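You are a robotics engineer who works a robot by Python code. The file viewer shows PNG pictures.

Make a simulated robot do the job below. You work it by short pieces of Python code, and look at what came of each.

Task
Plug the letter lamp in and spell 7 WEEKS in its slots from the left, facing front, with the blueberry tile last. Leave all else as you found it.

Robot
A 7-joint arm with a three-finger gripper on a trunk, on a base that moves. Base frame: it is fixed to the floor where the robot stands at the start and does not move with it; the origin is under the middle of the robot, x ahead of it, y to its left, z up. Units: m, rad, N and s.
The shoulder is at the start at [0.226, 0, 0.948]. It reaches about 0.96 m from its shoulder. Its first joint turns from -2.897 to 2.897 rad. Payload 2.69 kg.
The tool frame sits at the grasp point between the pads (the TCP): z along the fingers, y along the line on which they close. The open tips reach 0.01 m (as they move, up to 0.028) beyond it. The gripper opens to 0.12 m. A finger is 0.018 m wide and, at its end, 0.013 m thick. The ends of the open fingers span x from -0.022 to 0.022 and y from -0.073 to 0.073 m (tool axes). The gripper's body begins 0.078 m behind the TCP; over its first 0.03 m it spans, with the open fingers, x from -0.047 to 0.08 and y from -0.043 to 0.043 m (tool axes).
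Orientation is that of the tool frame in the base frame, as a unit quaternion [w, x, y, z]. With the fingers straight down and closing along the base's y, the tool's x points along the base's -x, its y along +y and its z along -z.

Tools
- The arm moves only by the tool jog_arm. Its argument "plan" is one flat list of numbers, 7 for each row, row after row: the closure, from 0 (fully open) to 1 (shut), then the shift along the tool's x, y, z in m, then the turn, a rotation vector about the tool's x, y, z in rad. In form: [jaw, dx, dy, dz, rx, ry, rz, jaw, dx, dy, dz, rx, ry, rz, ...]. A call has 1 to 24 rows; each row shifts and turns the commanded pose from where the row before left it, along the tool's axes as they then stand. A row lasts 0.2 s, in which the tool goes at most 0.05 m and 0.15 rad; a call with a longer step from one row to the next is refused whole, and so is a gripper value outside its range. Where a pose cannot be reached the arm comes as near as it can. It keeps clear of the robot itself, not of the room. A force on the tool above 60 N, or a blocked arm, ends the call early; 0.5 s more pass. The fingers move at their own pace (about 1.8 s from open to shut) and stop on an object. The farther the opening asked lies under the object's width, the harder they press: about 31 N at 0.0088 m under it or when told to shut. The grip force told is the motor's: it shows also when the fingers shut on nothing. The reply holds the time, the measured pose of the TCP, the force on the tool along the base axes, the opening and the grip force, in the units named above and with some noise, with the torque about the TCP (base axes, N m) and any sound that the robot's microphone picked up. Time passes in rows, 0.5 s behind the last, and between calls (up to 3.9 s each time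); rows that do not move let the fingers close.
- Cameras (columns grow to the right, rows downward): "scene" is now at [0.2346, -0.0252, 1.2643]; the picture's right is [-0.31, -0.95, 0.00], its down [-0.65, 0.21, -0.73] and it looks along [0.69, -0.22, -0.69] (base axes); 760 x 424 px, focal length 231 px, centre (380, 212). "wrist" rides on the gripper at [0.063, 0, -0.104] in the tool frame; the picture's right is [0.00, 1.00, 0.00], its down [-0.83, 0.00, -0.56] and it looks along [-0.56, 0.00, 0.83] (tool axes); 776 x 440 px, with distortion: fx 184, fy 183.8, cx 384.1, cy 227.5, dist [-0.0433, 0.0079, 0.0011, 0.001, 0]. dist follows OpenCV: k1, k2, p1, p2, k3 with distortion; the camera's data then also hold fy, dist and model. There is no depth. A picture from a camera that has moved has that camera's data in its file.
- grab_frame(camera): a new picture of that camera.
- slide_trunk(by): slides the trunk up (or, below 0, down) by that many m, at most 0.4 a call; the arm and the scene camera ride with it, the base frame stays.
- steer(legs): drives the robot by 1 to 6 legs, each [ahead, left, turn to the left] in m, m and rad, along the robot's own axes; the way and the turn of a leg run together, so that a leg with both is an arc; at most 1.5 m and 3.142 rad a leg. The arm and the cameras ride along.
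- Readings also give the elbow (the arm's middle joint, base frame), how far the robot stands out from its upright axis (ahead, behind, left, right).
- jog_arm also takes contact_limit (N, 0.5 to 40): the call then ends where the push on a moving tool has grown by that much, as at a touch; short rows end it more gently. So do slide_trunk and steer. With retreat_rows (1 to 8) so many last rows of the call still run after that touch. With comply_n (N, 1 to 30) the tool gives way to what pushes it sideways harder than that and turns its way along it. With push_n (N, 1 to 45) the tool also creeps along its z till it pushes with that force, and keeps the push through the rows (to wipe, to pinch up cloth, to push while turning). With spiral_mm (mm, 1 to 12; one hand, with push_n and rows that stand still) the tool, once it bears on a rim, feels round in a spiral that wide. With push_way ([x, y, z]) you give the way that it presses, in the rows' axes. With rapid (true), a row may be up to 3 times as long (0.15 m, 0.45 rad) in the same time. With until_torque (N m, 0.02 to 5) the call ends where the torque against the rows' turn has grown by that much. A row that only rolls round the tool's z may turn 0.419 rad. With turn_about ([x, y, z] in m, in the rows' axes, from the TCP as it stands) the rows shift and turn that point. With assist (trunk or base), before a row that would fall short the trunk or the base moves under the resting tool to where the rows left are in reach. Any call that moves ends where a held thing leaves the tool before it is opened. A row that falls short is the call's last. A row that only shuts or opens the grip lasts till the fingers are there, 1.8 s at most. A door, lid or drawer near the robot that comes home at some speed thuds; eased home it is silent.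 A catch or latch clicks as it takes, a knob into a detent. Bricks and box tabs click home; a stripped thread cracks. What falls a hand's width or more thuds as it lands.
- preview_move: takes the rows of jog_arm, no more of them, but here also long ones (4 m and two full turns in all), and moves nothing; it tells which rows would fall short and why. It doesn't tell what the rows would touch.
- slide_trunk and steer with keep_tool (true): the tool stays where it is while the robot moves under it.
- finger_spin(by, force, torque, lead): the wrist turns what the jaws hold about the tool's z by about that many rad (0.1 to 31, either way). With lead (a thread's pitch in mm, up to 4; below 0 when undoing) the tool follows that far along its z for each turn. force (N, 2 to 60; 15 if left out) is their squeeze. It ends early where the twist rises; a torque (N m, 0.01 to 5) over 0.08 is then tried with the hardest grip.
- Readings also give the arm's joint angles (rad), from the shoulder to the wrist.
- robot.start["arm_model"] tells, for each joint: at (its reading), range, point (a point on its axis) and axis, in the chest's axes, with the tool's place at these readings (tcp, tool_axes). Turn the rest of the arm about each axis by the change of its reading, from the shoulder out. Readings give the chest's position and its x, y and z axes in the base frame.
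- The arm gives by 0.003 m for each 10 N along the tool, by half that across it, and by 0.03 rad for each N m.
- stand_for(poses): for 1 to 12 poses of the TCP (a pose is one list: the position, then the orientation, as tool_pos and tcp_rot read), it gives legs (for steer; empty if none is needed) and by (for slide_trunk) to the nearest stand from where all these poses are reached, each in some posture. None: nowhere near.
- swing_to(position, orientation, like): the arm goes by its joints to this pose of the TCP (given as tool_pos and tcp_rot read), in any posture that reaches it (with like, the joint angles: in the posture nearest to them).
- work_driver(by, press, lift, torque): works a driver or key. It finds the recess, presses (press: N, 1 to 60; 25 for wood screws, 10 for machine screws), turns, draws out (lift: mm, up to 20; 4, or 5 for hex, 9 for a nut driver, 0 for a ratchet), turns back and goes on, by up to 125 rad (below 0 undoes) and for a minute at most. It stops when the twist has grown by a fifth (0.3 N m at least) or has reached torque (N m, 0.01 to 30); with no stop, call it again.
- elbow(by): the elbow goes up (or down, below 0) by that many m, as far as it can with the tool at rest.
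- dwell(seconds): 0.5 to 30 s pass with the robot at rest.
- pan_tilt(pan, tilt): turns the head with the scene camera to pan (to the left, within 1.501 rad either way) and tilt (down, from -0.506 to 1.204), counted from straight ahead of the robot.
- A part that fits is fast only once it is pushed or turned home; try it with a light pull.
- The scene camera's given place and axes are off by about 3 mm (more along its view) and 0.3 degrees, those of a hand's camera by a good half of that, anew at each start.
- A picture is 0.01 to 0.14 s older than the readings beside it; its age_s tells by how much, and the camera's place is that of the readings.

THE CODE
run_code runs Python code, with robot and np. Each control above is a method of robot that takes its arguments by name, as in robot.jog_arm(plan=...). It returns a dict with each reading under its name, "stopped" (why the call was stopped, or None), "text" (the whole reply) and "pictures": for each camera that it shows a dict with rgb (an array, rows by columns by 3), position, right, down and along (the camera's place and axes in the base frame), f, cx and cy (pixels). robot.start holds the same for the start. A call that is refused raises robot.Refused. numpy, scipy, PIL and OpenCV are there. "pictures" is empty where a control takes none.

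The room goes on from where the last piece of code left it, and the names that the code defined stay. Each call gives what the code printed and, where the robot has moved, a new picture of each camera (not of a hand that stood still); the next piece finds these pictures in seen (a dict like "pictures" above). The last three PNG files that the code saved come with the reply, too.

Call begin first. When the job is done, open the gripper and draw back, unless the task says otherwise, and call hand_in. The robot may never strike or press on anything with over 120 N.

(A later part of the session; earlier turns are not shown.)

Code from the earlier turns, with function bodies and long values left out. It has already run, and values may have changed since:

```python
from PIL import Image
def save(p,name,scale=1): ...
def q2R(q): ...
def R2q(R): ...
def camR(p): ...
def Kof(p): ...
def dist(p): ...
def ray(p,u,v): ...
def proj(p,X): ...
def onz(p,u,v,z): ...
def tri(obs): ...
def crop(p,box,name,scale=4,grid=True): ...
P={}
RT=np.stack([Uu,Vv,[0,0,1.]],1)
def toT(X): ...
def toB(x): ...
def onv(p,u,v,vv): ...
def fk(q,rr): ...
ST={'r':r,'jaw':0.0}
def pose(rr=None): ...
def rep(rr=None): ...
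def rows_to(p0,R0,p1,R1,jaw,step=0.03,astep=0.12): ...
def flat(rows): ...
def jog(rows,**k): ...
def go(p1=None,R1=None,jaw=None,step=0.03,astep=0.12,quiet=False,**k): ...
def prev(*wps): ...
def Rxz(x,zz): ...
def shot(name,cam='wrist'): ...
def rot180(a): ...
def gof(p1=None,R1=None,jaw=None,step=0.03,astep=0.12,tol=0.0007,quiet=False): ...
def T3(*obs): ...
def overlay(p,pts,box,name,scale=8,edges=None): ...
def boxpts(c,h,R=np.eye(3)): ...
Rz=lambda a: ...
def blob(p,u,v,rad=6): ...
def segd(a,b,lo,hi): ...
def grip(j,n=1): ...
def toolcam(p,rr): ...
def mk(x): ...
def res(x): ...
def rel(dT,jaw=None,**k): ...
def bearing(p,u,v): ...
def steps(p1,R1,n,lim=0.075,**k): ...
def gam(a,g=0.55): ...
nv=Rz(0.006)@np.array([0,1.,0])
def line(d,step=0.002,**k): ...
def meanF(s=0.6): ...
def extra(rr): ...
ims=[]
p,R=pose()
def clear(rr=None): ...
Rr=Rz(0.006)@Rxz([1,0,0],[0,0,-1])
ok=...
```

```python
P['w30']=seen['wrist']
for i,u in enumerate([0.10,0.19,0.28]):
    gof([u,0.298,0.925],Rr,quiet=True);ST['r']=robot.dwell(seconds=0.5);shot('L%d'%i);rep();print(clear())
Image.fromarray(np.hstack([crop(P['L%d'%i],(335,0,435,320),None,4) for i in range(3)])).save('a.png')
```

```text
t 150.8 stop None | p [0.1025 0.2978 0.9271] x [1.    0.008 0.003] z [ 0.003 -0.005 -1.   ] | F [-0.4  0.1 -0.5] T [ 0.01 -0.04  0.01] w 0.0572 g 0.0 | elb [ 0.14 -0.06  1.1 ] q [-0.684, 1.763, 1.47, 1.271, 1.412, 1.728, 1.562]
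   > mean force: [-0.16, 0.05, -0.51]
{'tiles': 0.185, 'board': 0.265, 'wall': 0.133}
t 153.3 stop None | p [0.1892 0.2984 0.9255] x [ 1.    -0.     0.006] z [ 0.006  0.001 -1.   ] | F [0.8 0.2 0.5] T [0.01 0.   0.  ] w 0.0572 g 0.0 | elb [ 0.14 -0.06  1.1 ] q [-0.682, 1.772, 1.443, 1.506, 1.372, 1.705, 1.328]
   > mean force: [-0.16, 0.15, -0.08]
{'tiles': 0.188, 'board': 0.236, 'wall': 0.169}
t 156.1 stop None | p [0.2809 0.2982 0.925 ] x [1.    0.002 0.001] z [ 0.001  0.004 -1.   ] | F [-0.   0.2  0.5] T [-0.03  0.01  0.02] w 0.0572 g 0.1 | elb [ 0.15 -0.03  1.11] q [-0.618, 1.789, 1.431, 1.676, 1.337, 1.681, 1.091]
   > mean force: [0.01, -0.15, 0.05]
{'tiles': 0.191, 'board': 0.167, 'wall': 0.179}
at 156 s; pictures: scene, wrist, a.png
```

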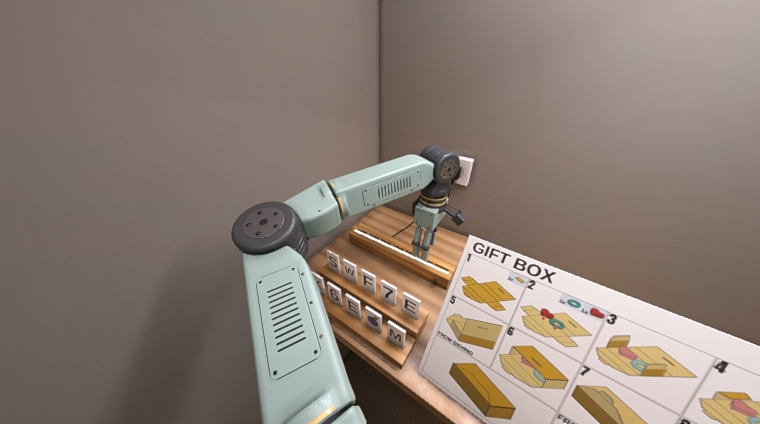

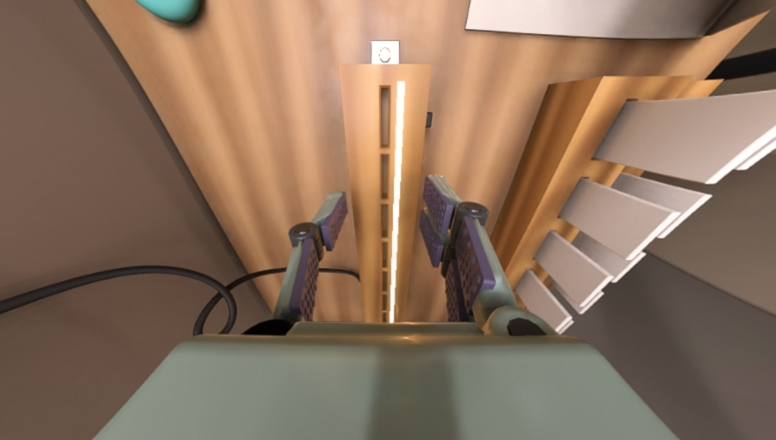

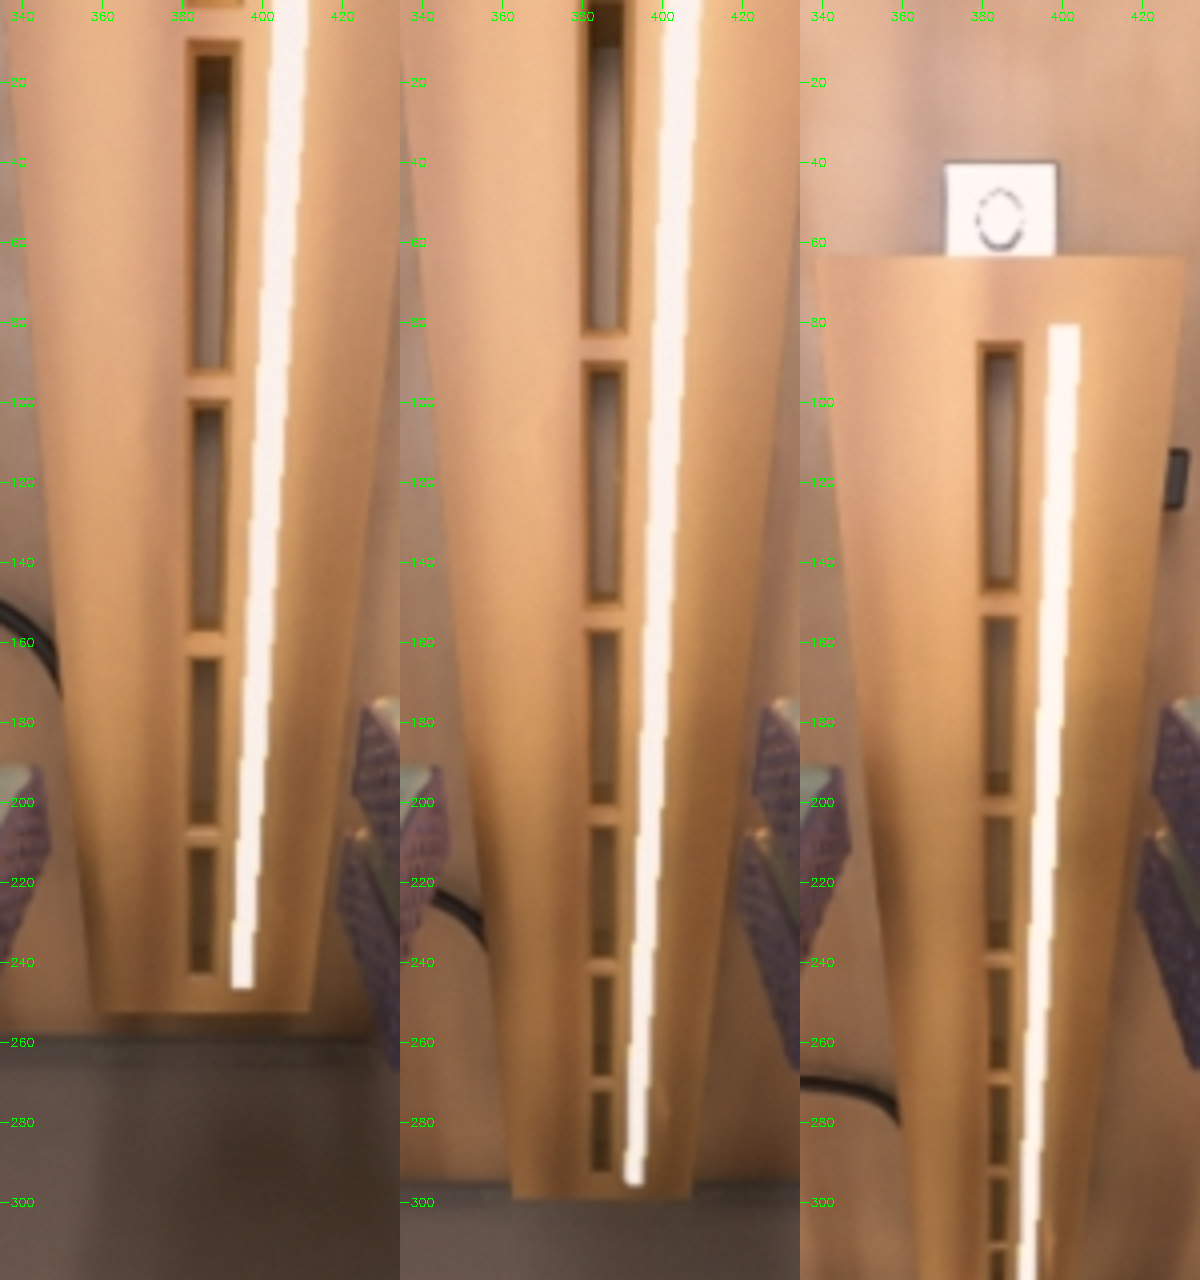

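```python
L0,L1,L2=P['L0'],P['L1'],P['L2']
D={}
D[1]=T3((L0,385,208.3),(L1,384.5,270.3),(L2,383.7,311))
D[2]=T3((L0,385.8,160.5),(L1,384.8,241),(L2,383.8,292.3))
D[3]=T3((L0,386.5,96.3),(L1,385,203.3),(L2,383.9,268.7))
D[4]=T3((L0,388,5.5),(L1,385.3,153.8),(L2,384,239.3))
D[5]=T3((L1,385.5,86.7),(L2,384.1,200.8))
for p,L in ((L0,[(385,243.5),(385,208.3),(385.8,160.5),(386.5,96.3)]),(L1,[(384.8,241),(385,203.3),(385.3,153.8),(385.5,86.7)]),(L2,[(384,239.3),(384.1,200.8),(384.3,150.2),(384.4,84.8),(378.7,86),(390,86),(380.6,89),(388,89)])):
    print([toT(onz(p,*x,0.8645))[:2] for x in L])
gof([0.25,0.29,1.0],Rr,quiet=True)
for i,(u,v) in enumerate([(0.25,0.12),(0.15,0.12),(0.15,0.06),(0.25,0.06)]):
    gof([u,v,0.985],Rr,quiet=True);ST['r']=robot.dwell(seconds=0.5);shot('K%d'%i);rep();print(clear())
Image.fromarray(np.hstack([crop(P['K%d'%i],(330,0,520,320),None,4) for i in range(2)])).save('a.png')
Image.fromarray(np.hstack([crop(P['K%d'%i],(260,0,450,320),None,4) for i in (2,3)])).save('b.png')
```

```text
[0.0784 0.2973 0.865 ] [[-0.9, 0.0], [0.5, -0.1], [0.2, 0.1]]
[0.1256 0.2974 0.8657] [[-1.0, -0.0], [0.5, 0.0], [0.3, -0.0]]
[0.1722 0.2976 0.8656] [[-1.1, -0.1], [0.5, 0.0], [0.3, -0.0]]
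[0.219  0.2978 0.8664] [[-1.5, 0.0], [0.5, -0.1], [0.4, 0.0]]
[0.2655 0.2986 0.8658] [[-0.0, -0.0], [0.0, -0.0]]
[array([0.033 , 0.2957]), array([0.0782, 0.2964]), array([0.1253, 0.2964]), array([0.1722, 0.2968])]
[array([0.1247, 0.2979]), array([0.1717, 0.298 ]), array([0.2186, 0.2982]), array([0.2656, 0.2985])]
[array([0.2176, 0.2983]), array([0.2649, 0.2986]), array([0.3119, 0.2989]), array([0.357 , 0.2993]), array([0.3563, 0.3034]), array([0.3564, 0.2952]), array([0.3545, 0.302 ]), array([0.3546, 0.2966])]
t 161.9 stop None | p [0.2511 0.1208 0.9854] x [1.    0.012 0.006] z [ 0.006 -0.001 -1.   ] | F [ 0.8 -0.9  0.6] T [ 0.02 -0.01  0.  ] w 0.0572 g 0.0 | elb [ 0.12 -0.21  1.14] q [-1.117, 1.841, 1.171, 2.093, 1.124, 1.761, 1.094]
   > mean force: [-0.44, -0.33, 0.25]
{'tiles': 0.263, 'board': 0.155, 'wall': 0.153}
t 164.6 stop None | p [0.1502 0.1182 0.985 ] x [1.    0.012 0.   ] z [ 0.  0. -1.] | F [ 0.3 -0.   0.5] T [ 0.   -0.01  0.  ] w 0.0572 g 0.0 | elb [ 0.12 -0.23  1.14] q [-1.194, 1.852, 1.257, 1.89, 1.201, 1.768, 1.391]
   > mean force: [-0.19, 0.06, 0.27]
{'tiles': 0.266, 'board': 0.255, 'wall': 0.157}
t 167.3 stop None | p [0.1502 0.059  0.9834] x [ 1.    0.01 -0.  ] z [-0.    -0.002 -1.   ] | F [-0.   0.2 -0.8] T [ 0.02 -0.01 -0.01] w 0.0572 g 0.1 | elb [ 0.14 -0.29  1.13] q [-1.358, 1.819, 1.194, 2.019, 1.178, 1.789, 1.419]
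   > mean force: [-0.29, 0.14, -0.11]
{'tiles': 0.272, 'board': 0.259, 'wall': 0.167}
t 169.8 stop None | p [0.2499 0.06   0.9843] x [ 1.     0.006 -0.002] z [-0.002 -0.002 -1.   ] | F [ 0.  -0.2  0. ] T [-0.02 -0.04  0.01] w 0.0572 g 0.0 | elb [ 0.14 -0.28  1.15] q [-1.319, 1.874, 1.117, 2.236, 1.049, 1.719, 1.152]
   > mean force: [0.3, -0.22, 0.17]
{'tiles': 0.272, 'board': 0.16, 'wall': 0.17}
at 170 s; pictures: scene, wrist, a.png, b.png
```

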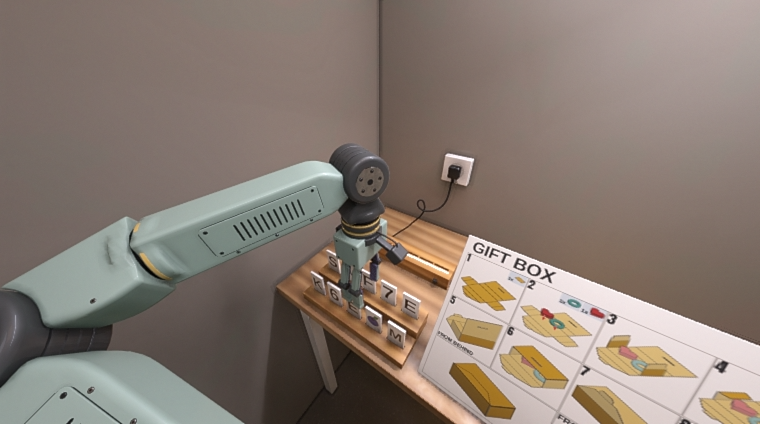

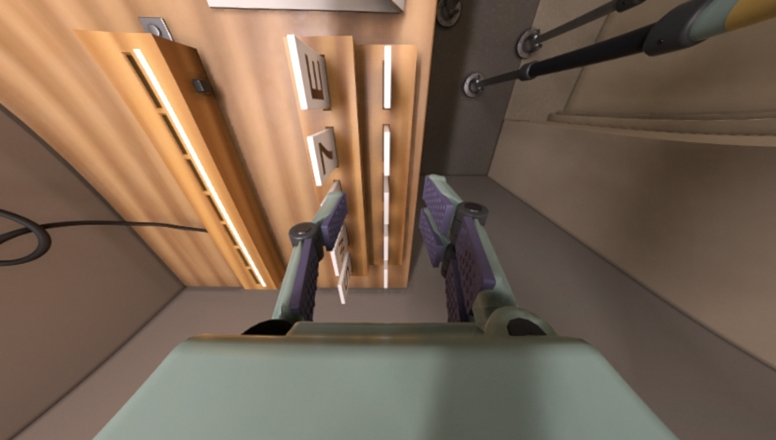

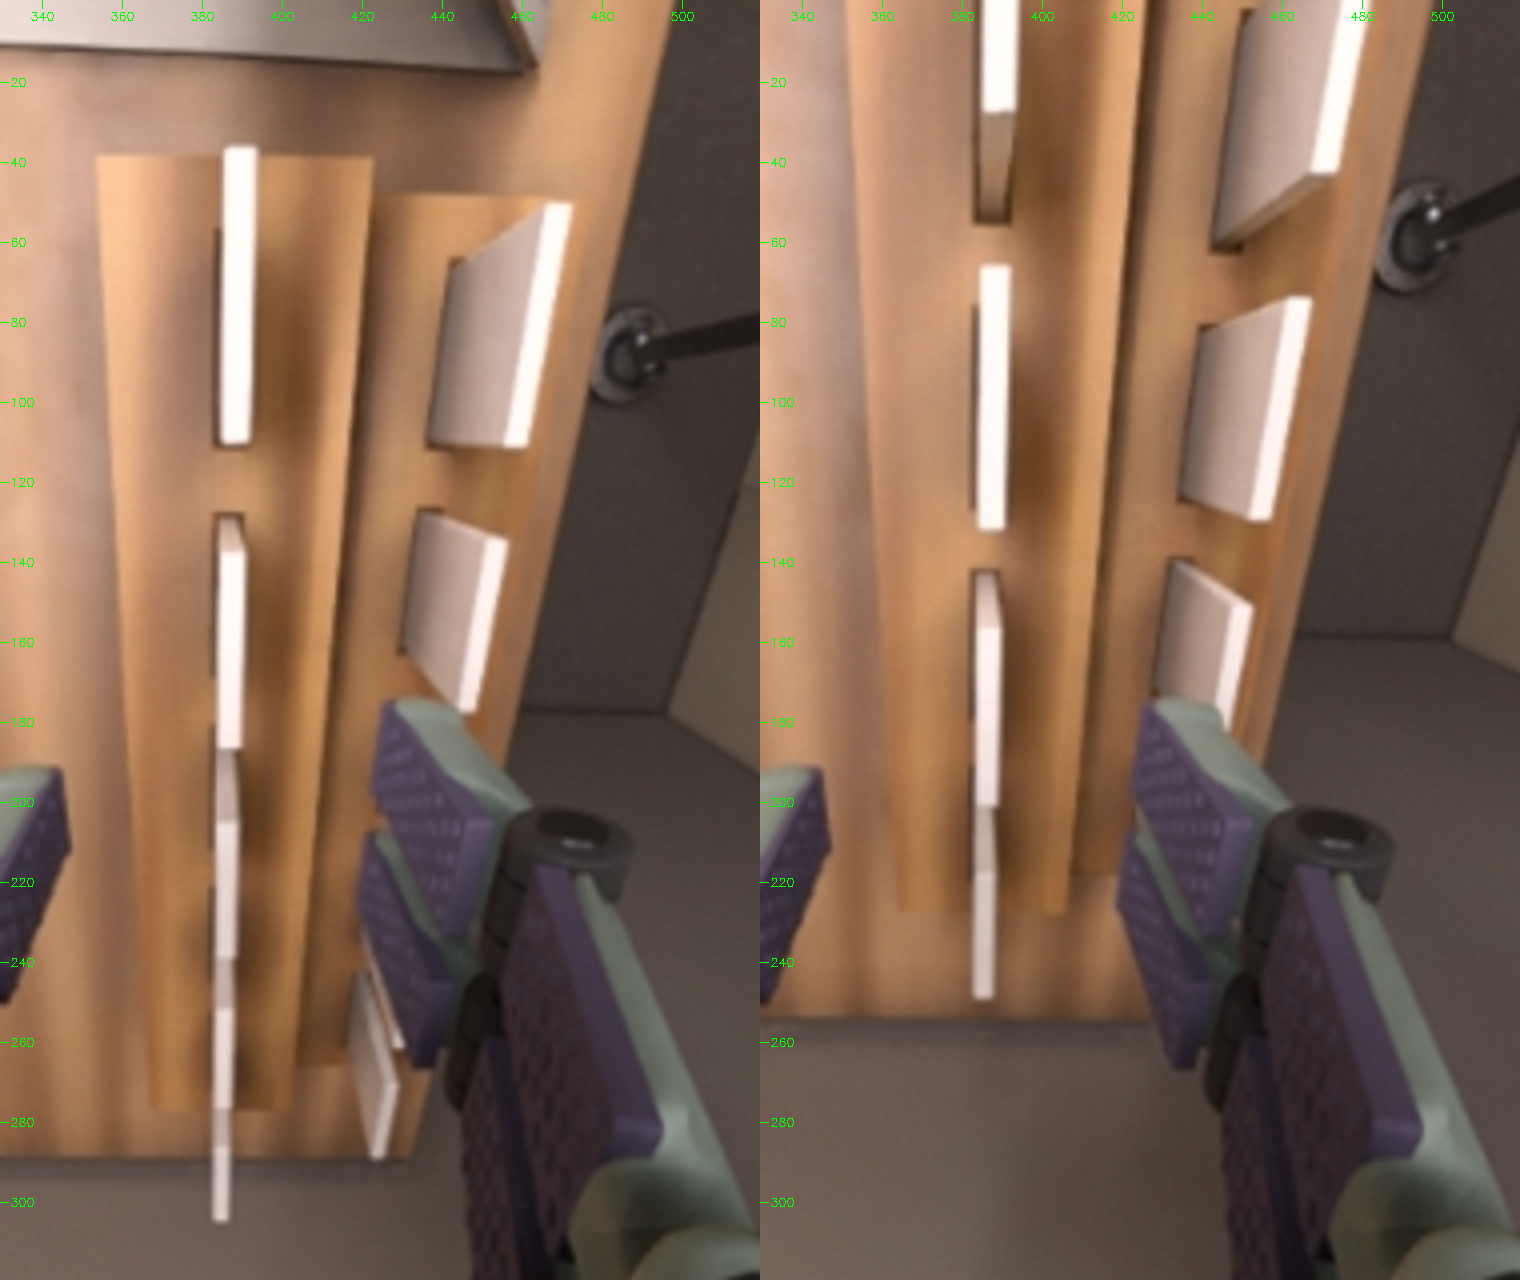

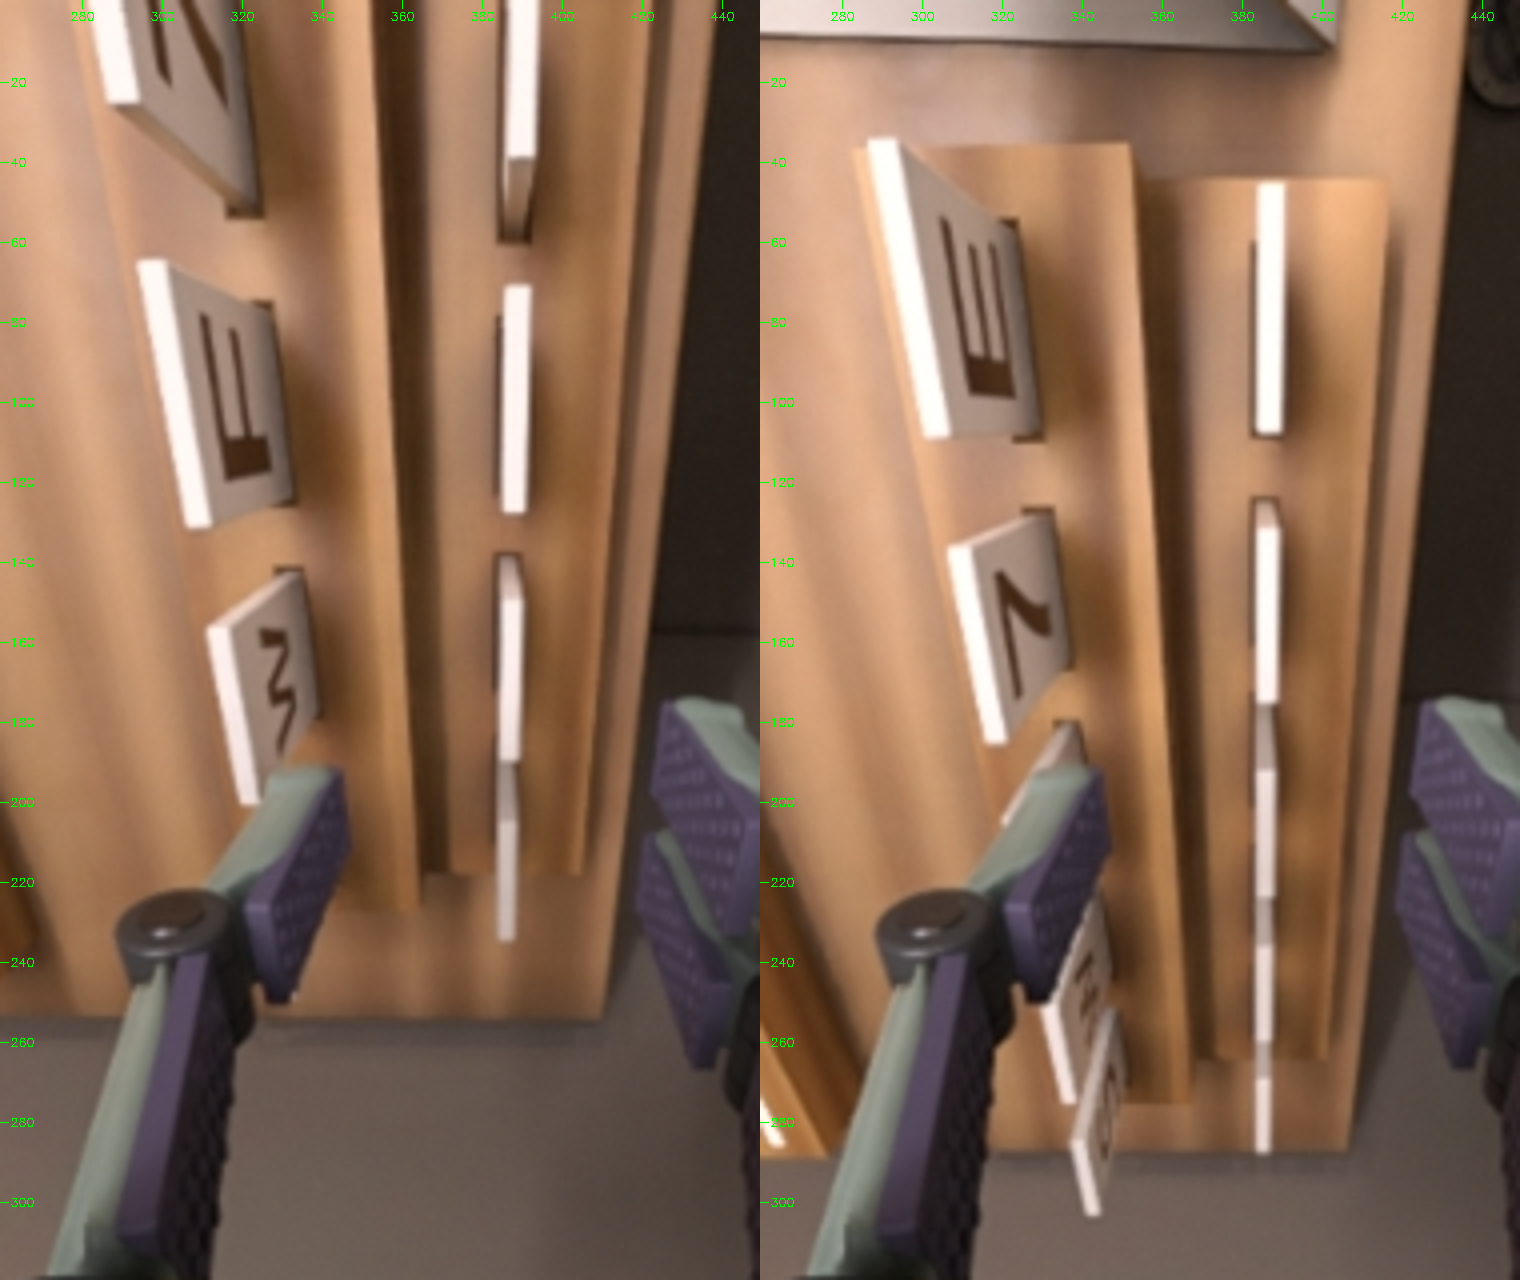

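```python
K0,K1,K2,K3=[P['K%d'%i] for i in range(4)]
print('back row')
T3((K0,389.5,36),(K3,290.3,34));T3((K0,388.3,110),(K3,303.7,108.8))
T3((K0,387.8,137),(K3,309.5,136));T3((K0,387,186.3),(K3,318.3,185),(K1,389.3,27.3),(K2,290.5,25.3))
T3((K0,386.3,204.5),(K1,388.3,66),(K2,297.5,64.5));T3((K0,386,239),(K1,387.3,131.8),(K2,309,131))
T3((K0,385.5,251.5),(K1,387,156),(K2,314,155.5));T3((K0,385.3,276.3),(K1,386.3,201),(K2,322,200.3),(K3,336.5,275))
T3((K0,385,285.7),(K1,385.8,217.3));T3((K0,384.6,304.5),(K1,385.3,249),(K3,342.5,303))
print('front row')
T3((K0,469,50),(K3,387.2,45.3));T3((K0,458.3,111),(K3,386.8,107.5))
T3((K0,453.8,134),(K3,386.5,131.3));T3((K0,446,177.3),(K3,386.3,175.3),(K1,470.5,42.5),(K2,390,38.5))
T3((K1,464.3,73.8),(K2,389,70.7),(K3,386,192));T3((K1,454.5,129.3),(K2,388.2,127.5),(K3,385.7,223.5))
T3((K2,386.3,204.5),(K3,385.3,269));T3((K2,386,234.3),(K3,385.3,287.3),(K0,423.7,289))
print('rack tops')
T3((K0,422.5,38.5),(K3,352,35.3));T3((K0,477,49),(K3,416.3,44))
print('thickness',toT(onz(K0,384.6,100,0.92))-toT(onz(K0,392.3,100,0.92)))
```

```text
back row
[0.3514 0.1196 0.9351] [[-0.0, 0.8], [-0.2, -0.8]]
[0.3122 0.1192 0.9364] [[-0.0, 0.8], [-0.2, -0.8]]
[0.2943 0.119  0.9352] [[-0.0, 0.9], [-0.1, -0.9]]
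[0.2546 0.1189 0.9342] [[-0.3, 0.8], [0.8, -0.7], [0.0, -0.7], [-0.8, 0.2]]
[0.2364 0.1189 0.9319] [[-0.2, 0.1], [-0.0, -0.6], [0.4, 0.3]]
[0.1965 0.1185 0.9329] [[-0.3, 0.2], [0.0, -0.4], [0.5, 0.1]]
[0.1782 0.1184 0.9317] [[-0.1, 0.2], [-0.2, -0.2], [0.4, -0.1]]
[0.1387 0.1183 0.9337] [[-0.4, 1.0], [-0.4, -0.6], [-0.1, -0.1], [0.9, -0.5]]
[0.118  0.1177 0.9296] [[-0.0, -0.0], [0.1, -0.0]]
[0.0809 0.118  0.9339] [[-0.3, 1.0], [-0.4, -0.7], [0.7, -0.5]]
front row
[0.3521 0.0604 0.9074] [[-0.2, 0.9], [-0.0, -0.8]]
[0.3128 0.06   0.9083] [[-0.1, 0.7], [-0.0, -0.7]]
[0.2948 0.06   0.908 ] [[-0.1, 0.9], [-0.0, -0.9]]
[0.255  0.0589 0.9072] [[0.0, 0.8], [0.6, -0.9], [0.2, -0.3], [-1.1, 0.4]]
[0.2365 0.059  0.9076] [[0.3, -0.1], [-1.0, 0.2], [0.5, -0.1]]
[0.1971 0.0586 0.9078] [[0.0, -0.0], [-0.8, -0.0], [0.6, 0.0]]
[0.1221 0.0584 0.9083] [[-0.4, -0.0], [0.3, -0.0]]
[0.0804 0.0578 0.9059] [[-0.3, -0.2], [0.4, -0.5], [-0.2, 0.6]]
rack tops
[0.3661 0.0902 0.872 ] [[-0.1, 0.8], [-0.1, -0.8]]
[0.3667 0.0312 0.8447] [[-0.2, 0.6], [0.0, -0.6]]
thickness [-0.0001  0.0059  0.    ]
at 170 s; pictures: none, as the robot has not moved
```

```python
s=seen['scene'];p,R=pose()
print('housing',onv(s,407,252,0.07)-p,onv(s,405,254,0.05)-p,onv(s,397,266,0.05)-p)
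print('board TL');T3((P['s6'],469,235),(P['w6'],266,232),(P['t3'],102,370))
print(onv(s,469,235,0.18),onv(s,420,371,0.035),toT(onz(K0,400,14.5,0.823)))
TU=[0.1005,0.1585,0.2165,0.2745,0.332]
def tilepos(row,i): return np.array([TU[i],(0.118 if row=='b' else 0.058)+0.006*(TU[i]-0.1),0.9345 if row=='b' else 0.908])
def slotpos(k): u=0.0549+0.0468*(k-1);return np.array([u,0.2968+0.007*(u-0.055),0.8655])
t7=tilepos('b',3)
grip(0.78)
gof(t7+[0,0,0.045],Rr);ST['r']=robot.dwell(seconds=0.5);shot('a7');print(clear())
crop(P['a7'],(340,90,430,250),'a.png',7);
```

```text
housing [0.0889 0.01   0.1168] [ 0.0956 -0.01    0.1325] [ 0.0836 -0.01    0.0996]
board TL
[0.4027 0.188  1.0811] [[-0.9, 1.9], [1.9, -6.8], [3.6, -9.7]]
[0.4044 0.18   1.0914] [0.4067 0.035  0.8465] [0.3962 0.1078 0.823 ]
t 172.5 stop None | p [0.2747 0.1203 0.9789] x [1.    0.006 0.004] z [ 0.004  0.001 -1.   ] | F [ 0.3  0.2 -0.4] T [-0.02  0.05  0.02] w 0.0259 g 0.1 | elb [ 0.13 -0.21  1.17] q [-1.131, 1.932, 1.21, 2.145, 1.068, 1.653, 1.073]
   > joints allow a turn about the tool's z of: [2.094, -0.873]
{'tiles': 0.267, 'board': 0.13, 'wall': 0.165}
at 173 s; pictures: scene, wrist, a.png
```

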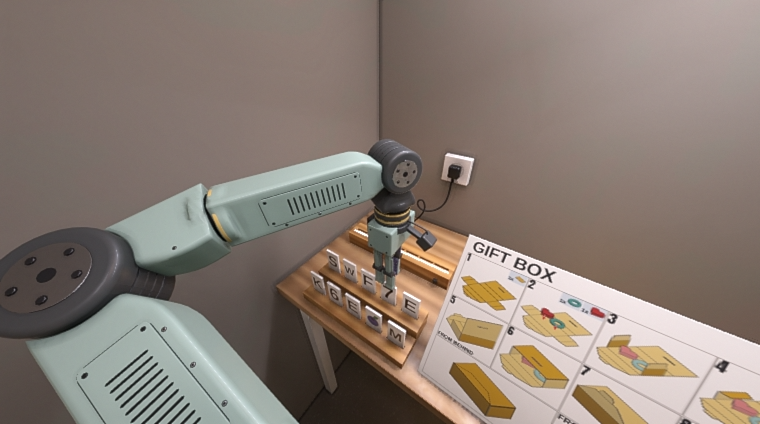

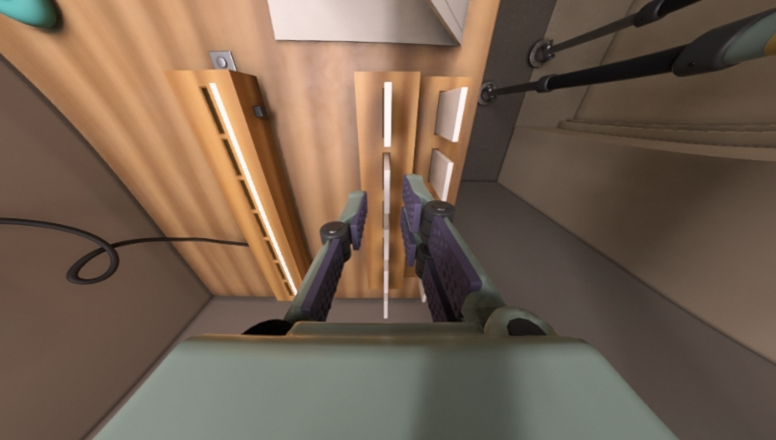

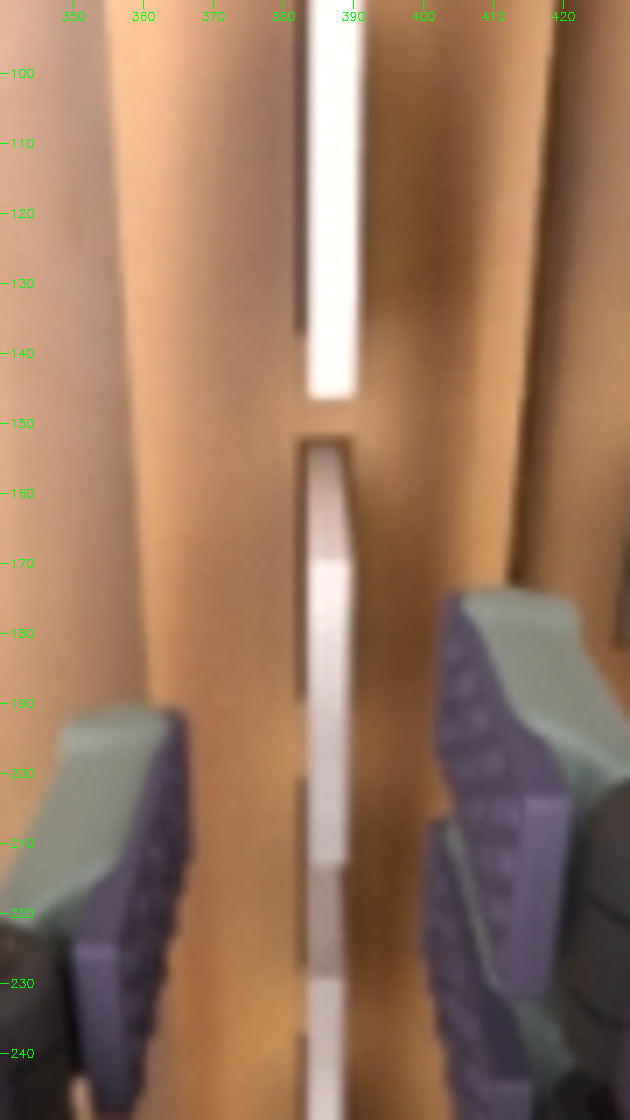

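```python
MID=384.0
def band(p,r0,r1,c0=372,c1=398):
    a=p['rgb'][r0:r1,c0:c1].astype(float).mean(0);sg=a[:,2]/np.maximum(a[:,0],1)
    sg=a[:,2];i=int(np.argmax(sg));hi=sg[max(0,i-1):i+2].mean()
    def edge(d):
        j=i;seg=sg[:i][-9:] if d<0 else sg[i+1:][:9]
        lo=seg.min();th_=(hi+lo)/2
        while 0<j<len(sg)-1 and sg[j+d]>th_: j+=d
        if not 0<j<len(sg)-1: return j
        return j+d*(sg[j]-th_)/(sg[j]-sg[j+d])
    l,r_=edge(-1),edge(1);return c0+(l+r_)/2,r_-l
def tc(p,rr=None): return toolcam(p,rr or ST['r'])
def tpix(p,x,zz,y=0.0):  # pixel of a tool-frame point
    return proj(tc(p),[x,y,zz])[0]
def depth(x,zz): return 0.556*(0.0623-x)+0.831*(zz+0.103)
def tile_meas(p,h,side=1):
    # h: tile top below TCP; returns y offset of top, yaw, x offset
    out=[]
    for x in (0.012,-0.012):
        row=int(round(tpix(p,x,h)[1]));c,w=band(p,row-3,row+4);out.append(((c-MID)*depth(x,h)/184,w*depth(x,h)/184))
    return np.array(out)
print(tile_meas(P['a7'],0.0445))
print(toT(onz(P['a7'],386.6,169.7,0.9345)),toT(onz(P['a7'],386.3,213,0.9345)))
jog([[ST['jaw'],0,0.0022,0,0,0,0]])
line([0,0,-0.041],0.008,contact_limit=4);ST['r']=robot.dwell(seconds=0.5);rep()
p=shot('b7');print(tile_meas(p,pose()[0][2]-0.9345),band(p,172,182),band(p,185,195))
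crop(p,(340,120,430,280),'a.png',7);
```

```text
[[0.0021 0.0049]
 [0.0022 0.0049]]
[0.2942 0.1192 0.9345] [0.2544 0.1188 0.9345]
t 176.1 stop None | p [0.2736 0.1179 0.9387] x [1.    0.006 0.004] z [ 0.004  0.001 -1.   ] | F [0.  0.5 0.1] T [-0.02  0.01 -0.01] w 0.026 g 0.0 | elb [ 0.12 -0.21  1.15] q [-1.136, 1.888, 1.286, 2.206, 1.147, 1.595, 1.054]
   > mean force: [-0.29, -0.16, -0.25]
[[0.     0.0049]
 [0.0001 0.0048]] (np.float64(384.1817894230108), np.float64(6.814029296472045)) (np.float64(384.09532354199), np.float64(7.842638698235826))
at 176 s; pictures: scene, wrist, a.png
```

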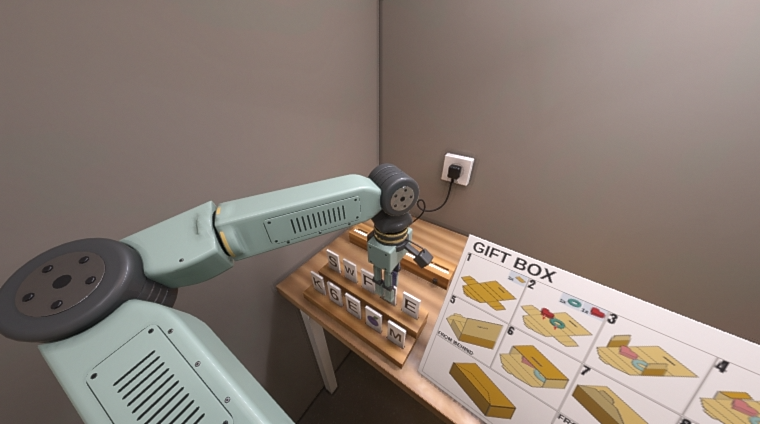

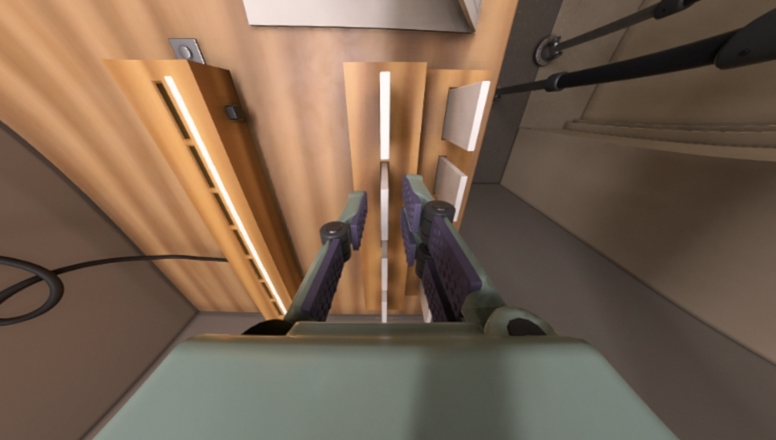

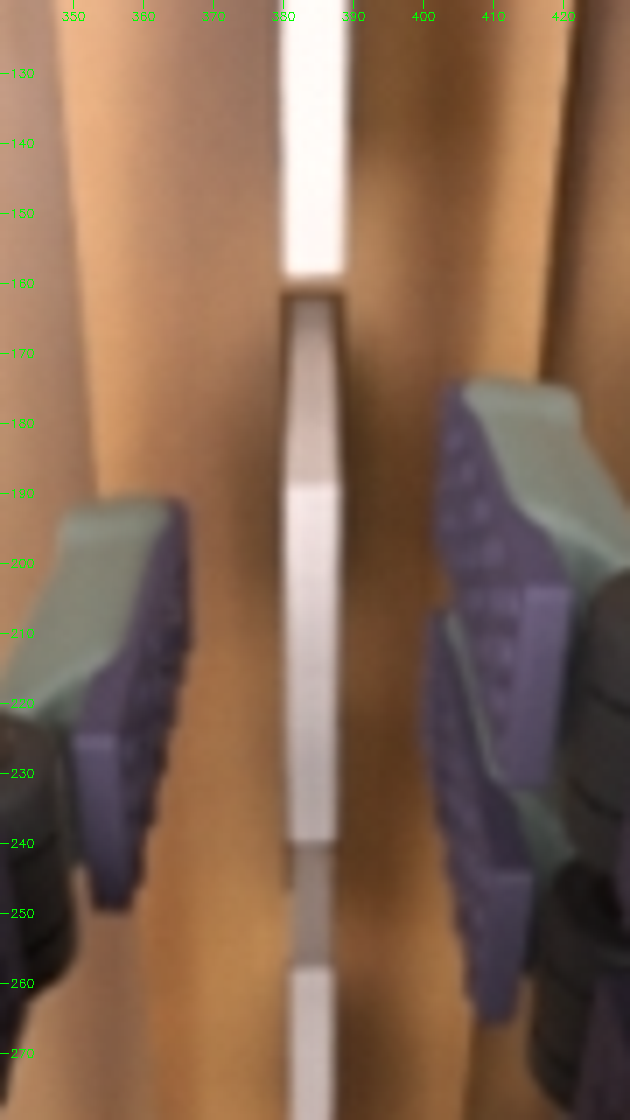

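```python
grip(0.9);grip(1.0);print(meanF());rep()
p=shot('c7');A=crop(p,(350,130,420,260),None,7)
line([0,0,0.03],0.003,contact_limit=8);rep();print(meanF())
p=shot('d7');B=crop(p,(350,130,420,260),None,7)
Image.fromarray(np.hstack([A,B])).save('a.png')
crop(shot('sd7','scene'),(350,250,440,340),'b.png',9);
```

```text
[ 0.226  -0.0832  0.07  ]
t 178.1 stop None | p [0.2736 0.1179 0.9386] x [1.    0.006 0.004] z [ 0.004  0.001 -1.   ] | F [-0.5 -0.9 -0.7] T [-0.01 -0.02  0.01] w 0.0051 g 29.6 | elb [ 0.12 -0.21  1.15] q [-1.136, 1.888, 1.286, 2.206, 1.147, 1.595, 1.054]
   > mean force: [-0.24, -0.02, 0.07]
t 180.5 stop None | p [0.2751 0.1171 0.9678] x [1.    0.006 0.004] z [ 0.004  0.001 -1.   ] | F [ 0.1 -0.3  0.8] T [ 0.03  0.01 -0.01] w 0.0051 g 29.4 | elb [ 0.13 -0.21  1.16] q [-1.141, 1.915, 1.223, 2.171, 1.089, 1.641, 1.066]
   > joints allow a turn about the tool's z of: [2.094, -1.047]
[-0.0199 -0.09   -0.13  ]
at 181 s; pictures: scene, wrist, a.png, b.png
```

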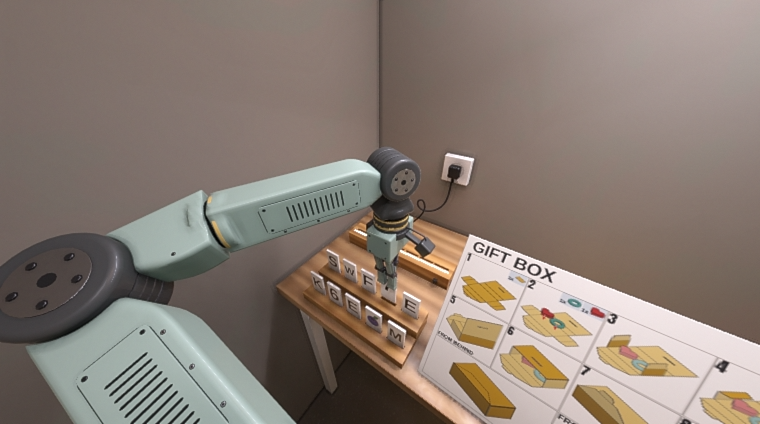

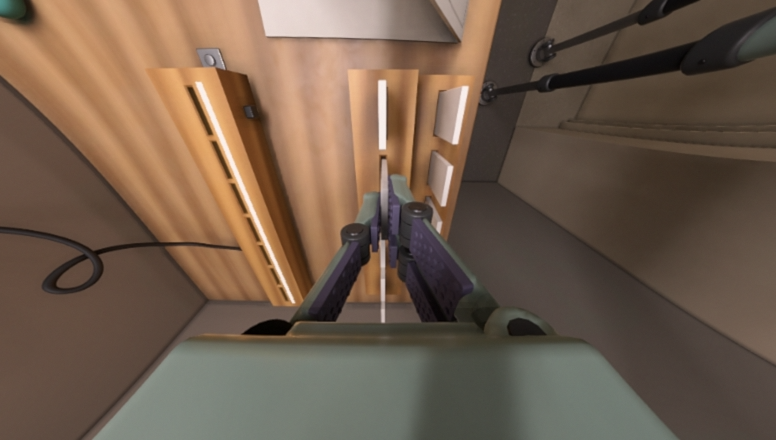

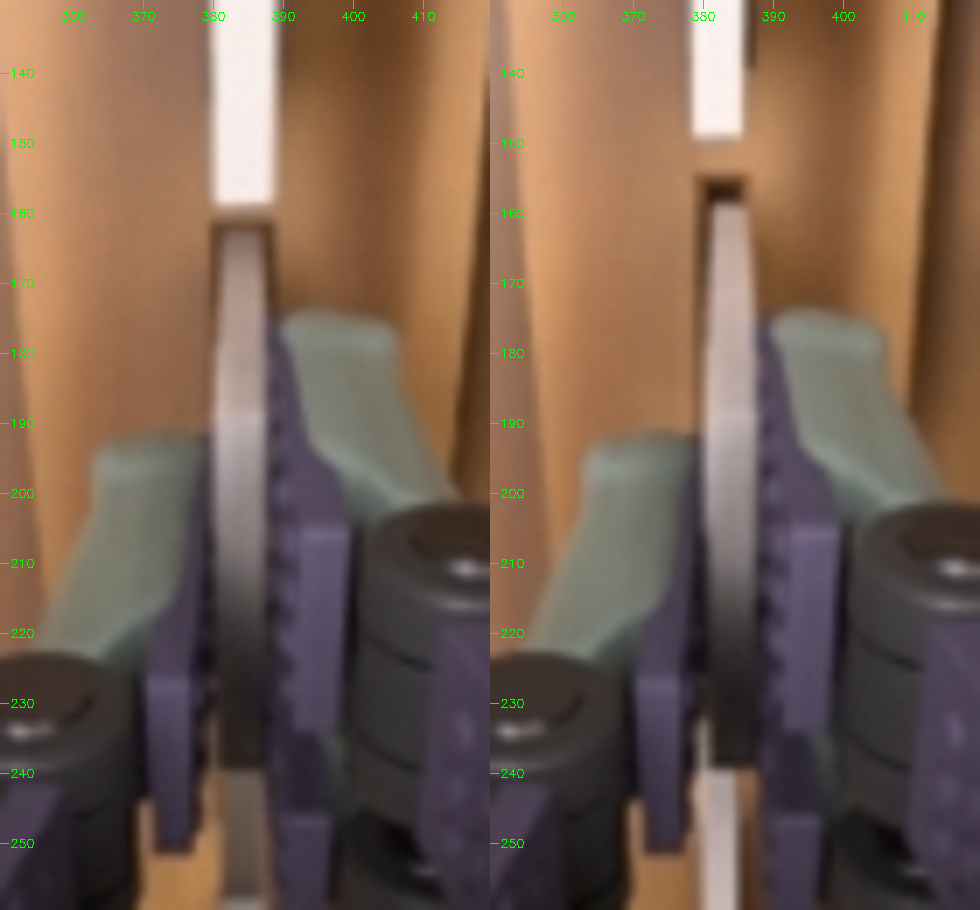

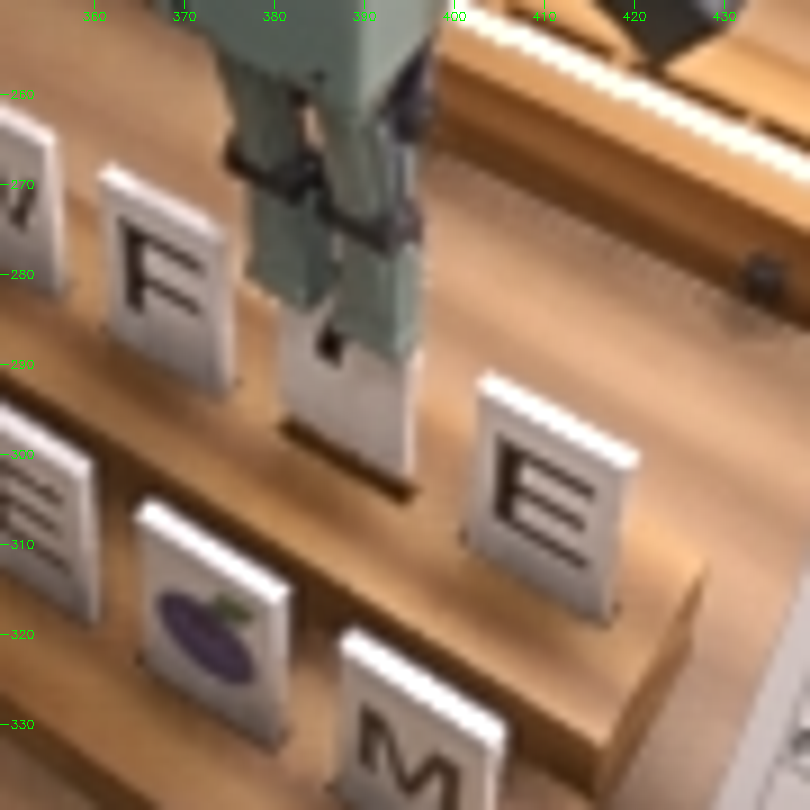

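```python
def tool_on_x(p,u,v,x):
    o,d=ray(tc(p),u,v);return o+d*(x-o[0])/d[0]
def tool_on_z(p,u,v,zz):
    o,d=ray(tc(p),u,v);return o+d*(zz-o[2])/d[2]
c=tool_on_z(P['d7'],384,188.5,0.0042);print(c,tool_on_z(P['d7'],384,239.5,0.0042));print(tool_on_x(P['d7'],383.8,158.3,c[0]))
go(pose()[0]+[0,0,0.035],Rr,quiet=True)
s1_=slotpos(1)
go([0.2,0.24,1.0],Rr);print(clear())
steps([s1_[0]+0.02,s1_[1],0.99],Rr,2,lim=0.07)
crop(shot('sd7','scene'),(300,130,440,290),'b.png',6);
```

```text
[0.019  0.     0.0042] [-0.0209  0.0001  0.0042]
[ 0.019  -0.0003  0.0834]
t 183.3 stop None | p [0.1981 0.2434 1.0009] x [1.   0.01 0.  ] z [ 0.  0. -1.] | F [ 0.3 -0.8 -0.1] T [0.01 0.02 0.  ] w 0.0051 g 29.5 | elb [ 0.14 -0.11  1.17] q [-0.827, 1.948, 1.384, 1.623, 1.178, 1.726, 1.306]
   > joints allow a turn about the tool's z of: [1.745, -4.363]
{'tiles': 0.247, 'board': 0.218, 'wall': 0.174}
t 185.4 stop None | p [0.0758 0.2951 0.9888] x [ 1.     0.002 -0.   ] z [-0.    -0.002 -1.   ] | F [-0.5  1.1 -0.7] T [-0.04  0.04  0.01] w 0.0051 g 29.7 | elb [ 0.15 -0.05  1.14] q [-0.653, 1.89, 1.503, 1.105, 1.311, 1.772, 1.688]
   > joints allow a turn about the tool's z of: [1.222, -4.712]
{'tiles': 0.221, 'board': 0.267, 'wall': 0.108}
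at 185 s; pictures: scene, wrist, b.png
```

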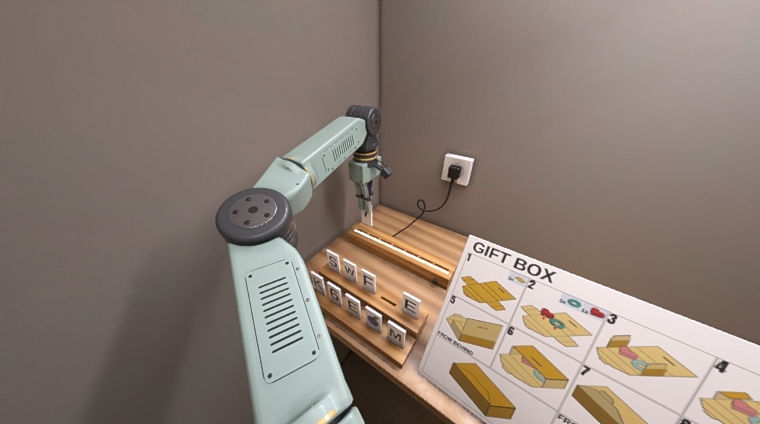

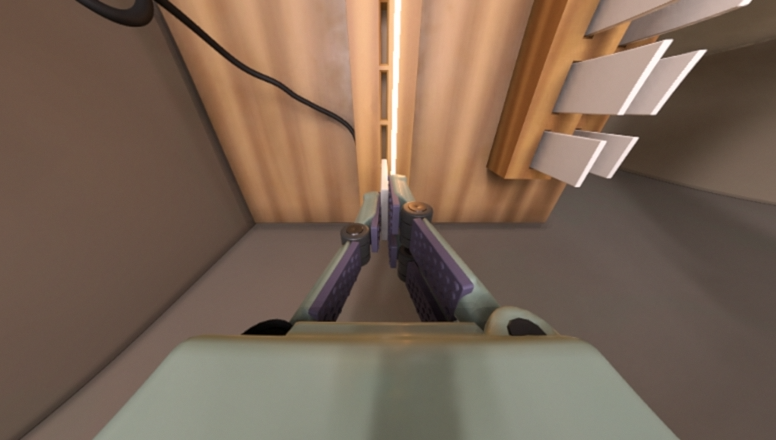

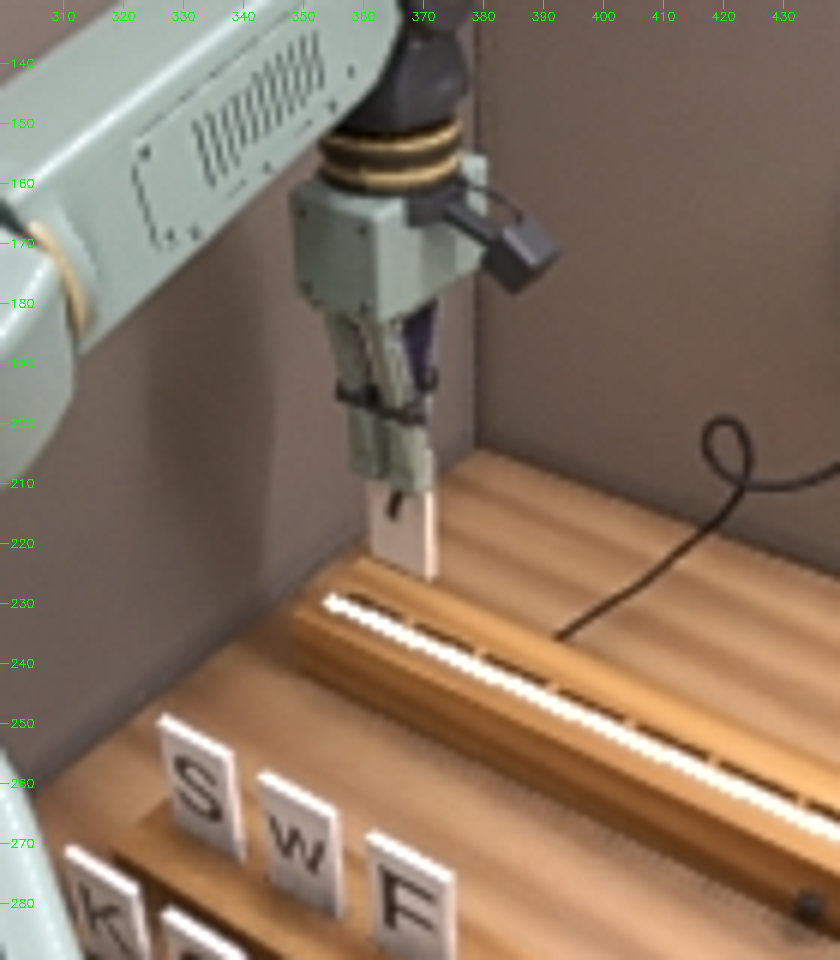

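```python
gof([s1_[0]+0.001,s1_[1]-0.001,0.975],Rr,step=0.015)
go([s1_[0]+0.001,s1_[1]-0.001,0.959],Rr,step=0.005,contact_limit=3);print(meanF(),clear())
p=shot('e7');crop(p,(360,60,410,200),'a.png',8)
crop(shot('sd7','scene'),(335,195,395,255),'b.png',12);
```

```text
t 186.3 stop None | p [0.0552 0.2958 0.9751] x [1.    0.002 0.   ] z [ 0.  0. -1.] | F [ 0.5 -0.2  0. ] T [ 0.03 -0.    0.04] w 0.0051 g 28.9 | elb [ 0.15 -0.05  1.14] q [-0.642, 1.868, 1.522, 1.049, 1.333, 1.758, 1.742]
   > joints allow a turn about the tool's z of: [1.222, -4.887]
t 187.4 stop None | p [0.0537 0.2952 0.9594] x [1.    0.012 0.007] z [ 0.007  0.003 -1.   ] | F [ 0.3 -0.1 -0.9] T [ 0.   -0.01 -0.04] w 0.0051 g 29.5 | elb [ 0.14 -0.05  1.13] q [-0.658, 1.845, 1.529, 1.073, 1.34, 1.733, 1.728]
   > joints allow a turn about the tool's z of: [1.222, -4.887]
[ 0.1089 -0.2162 -0.04  ] {'tiles': 0.212, 'board': 0.265, 'wall': 0.085}
at 188 s; pictures: scene, wrist, a.png, b.png
```

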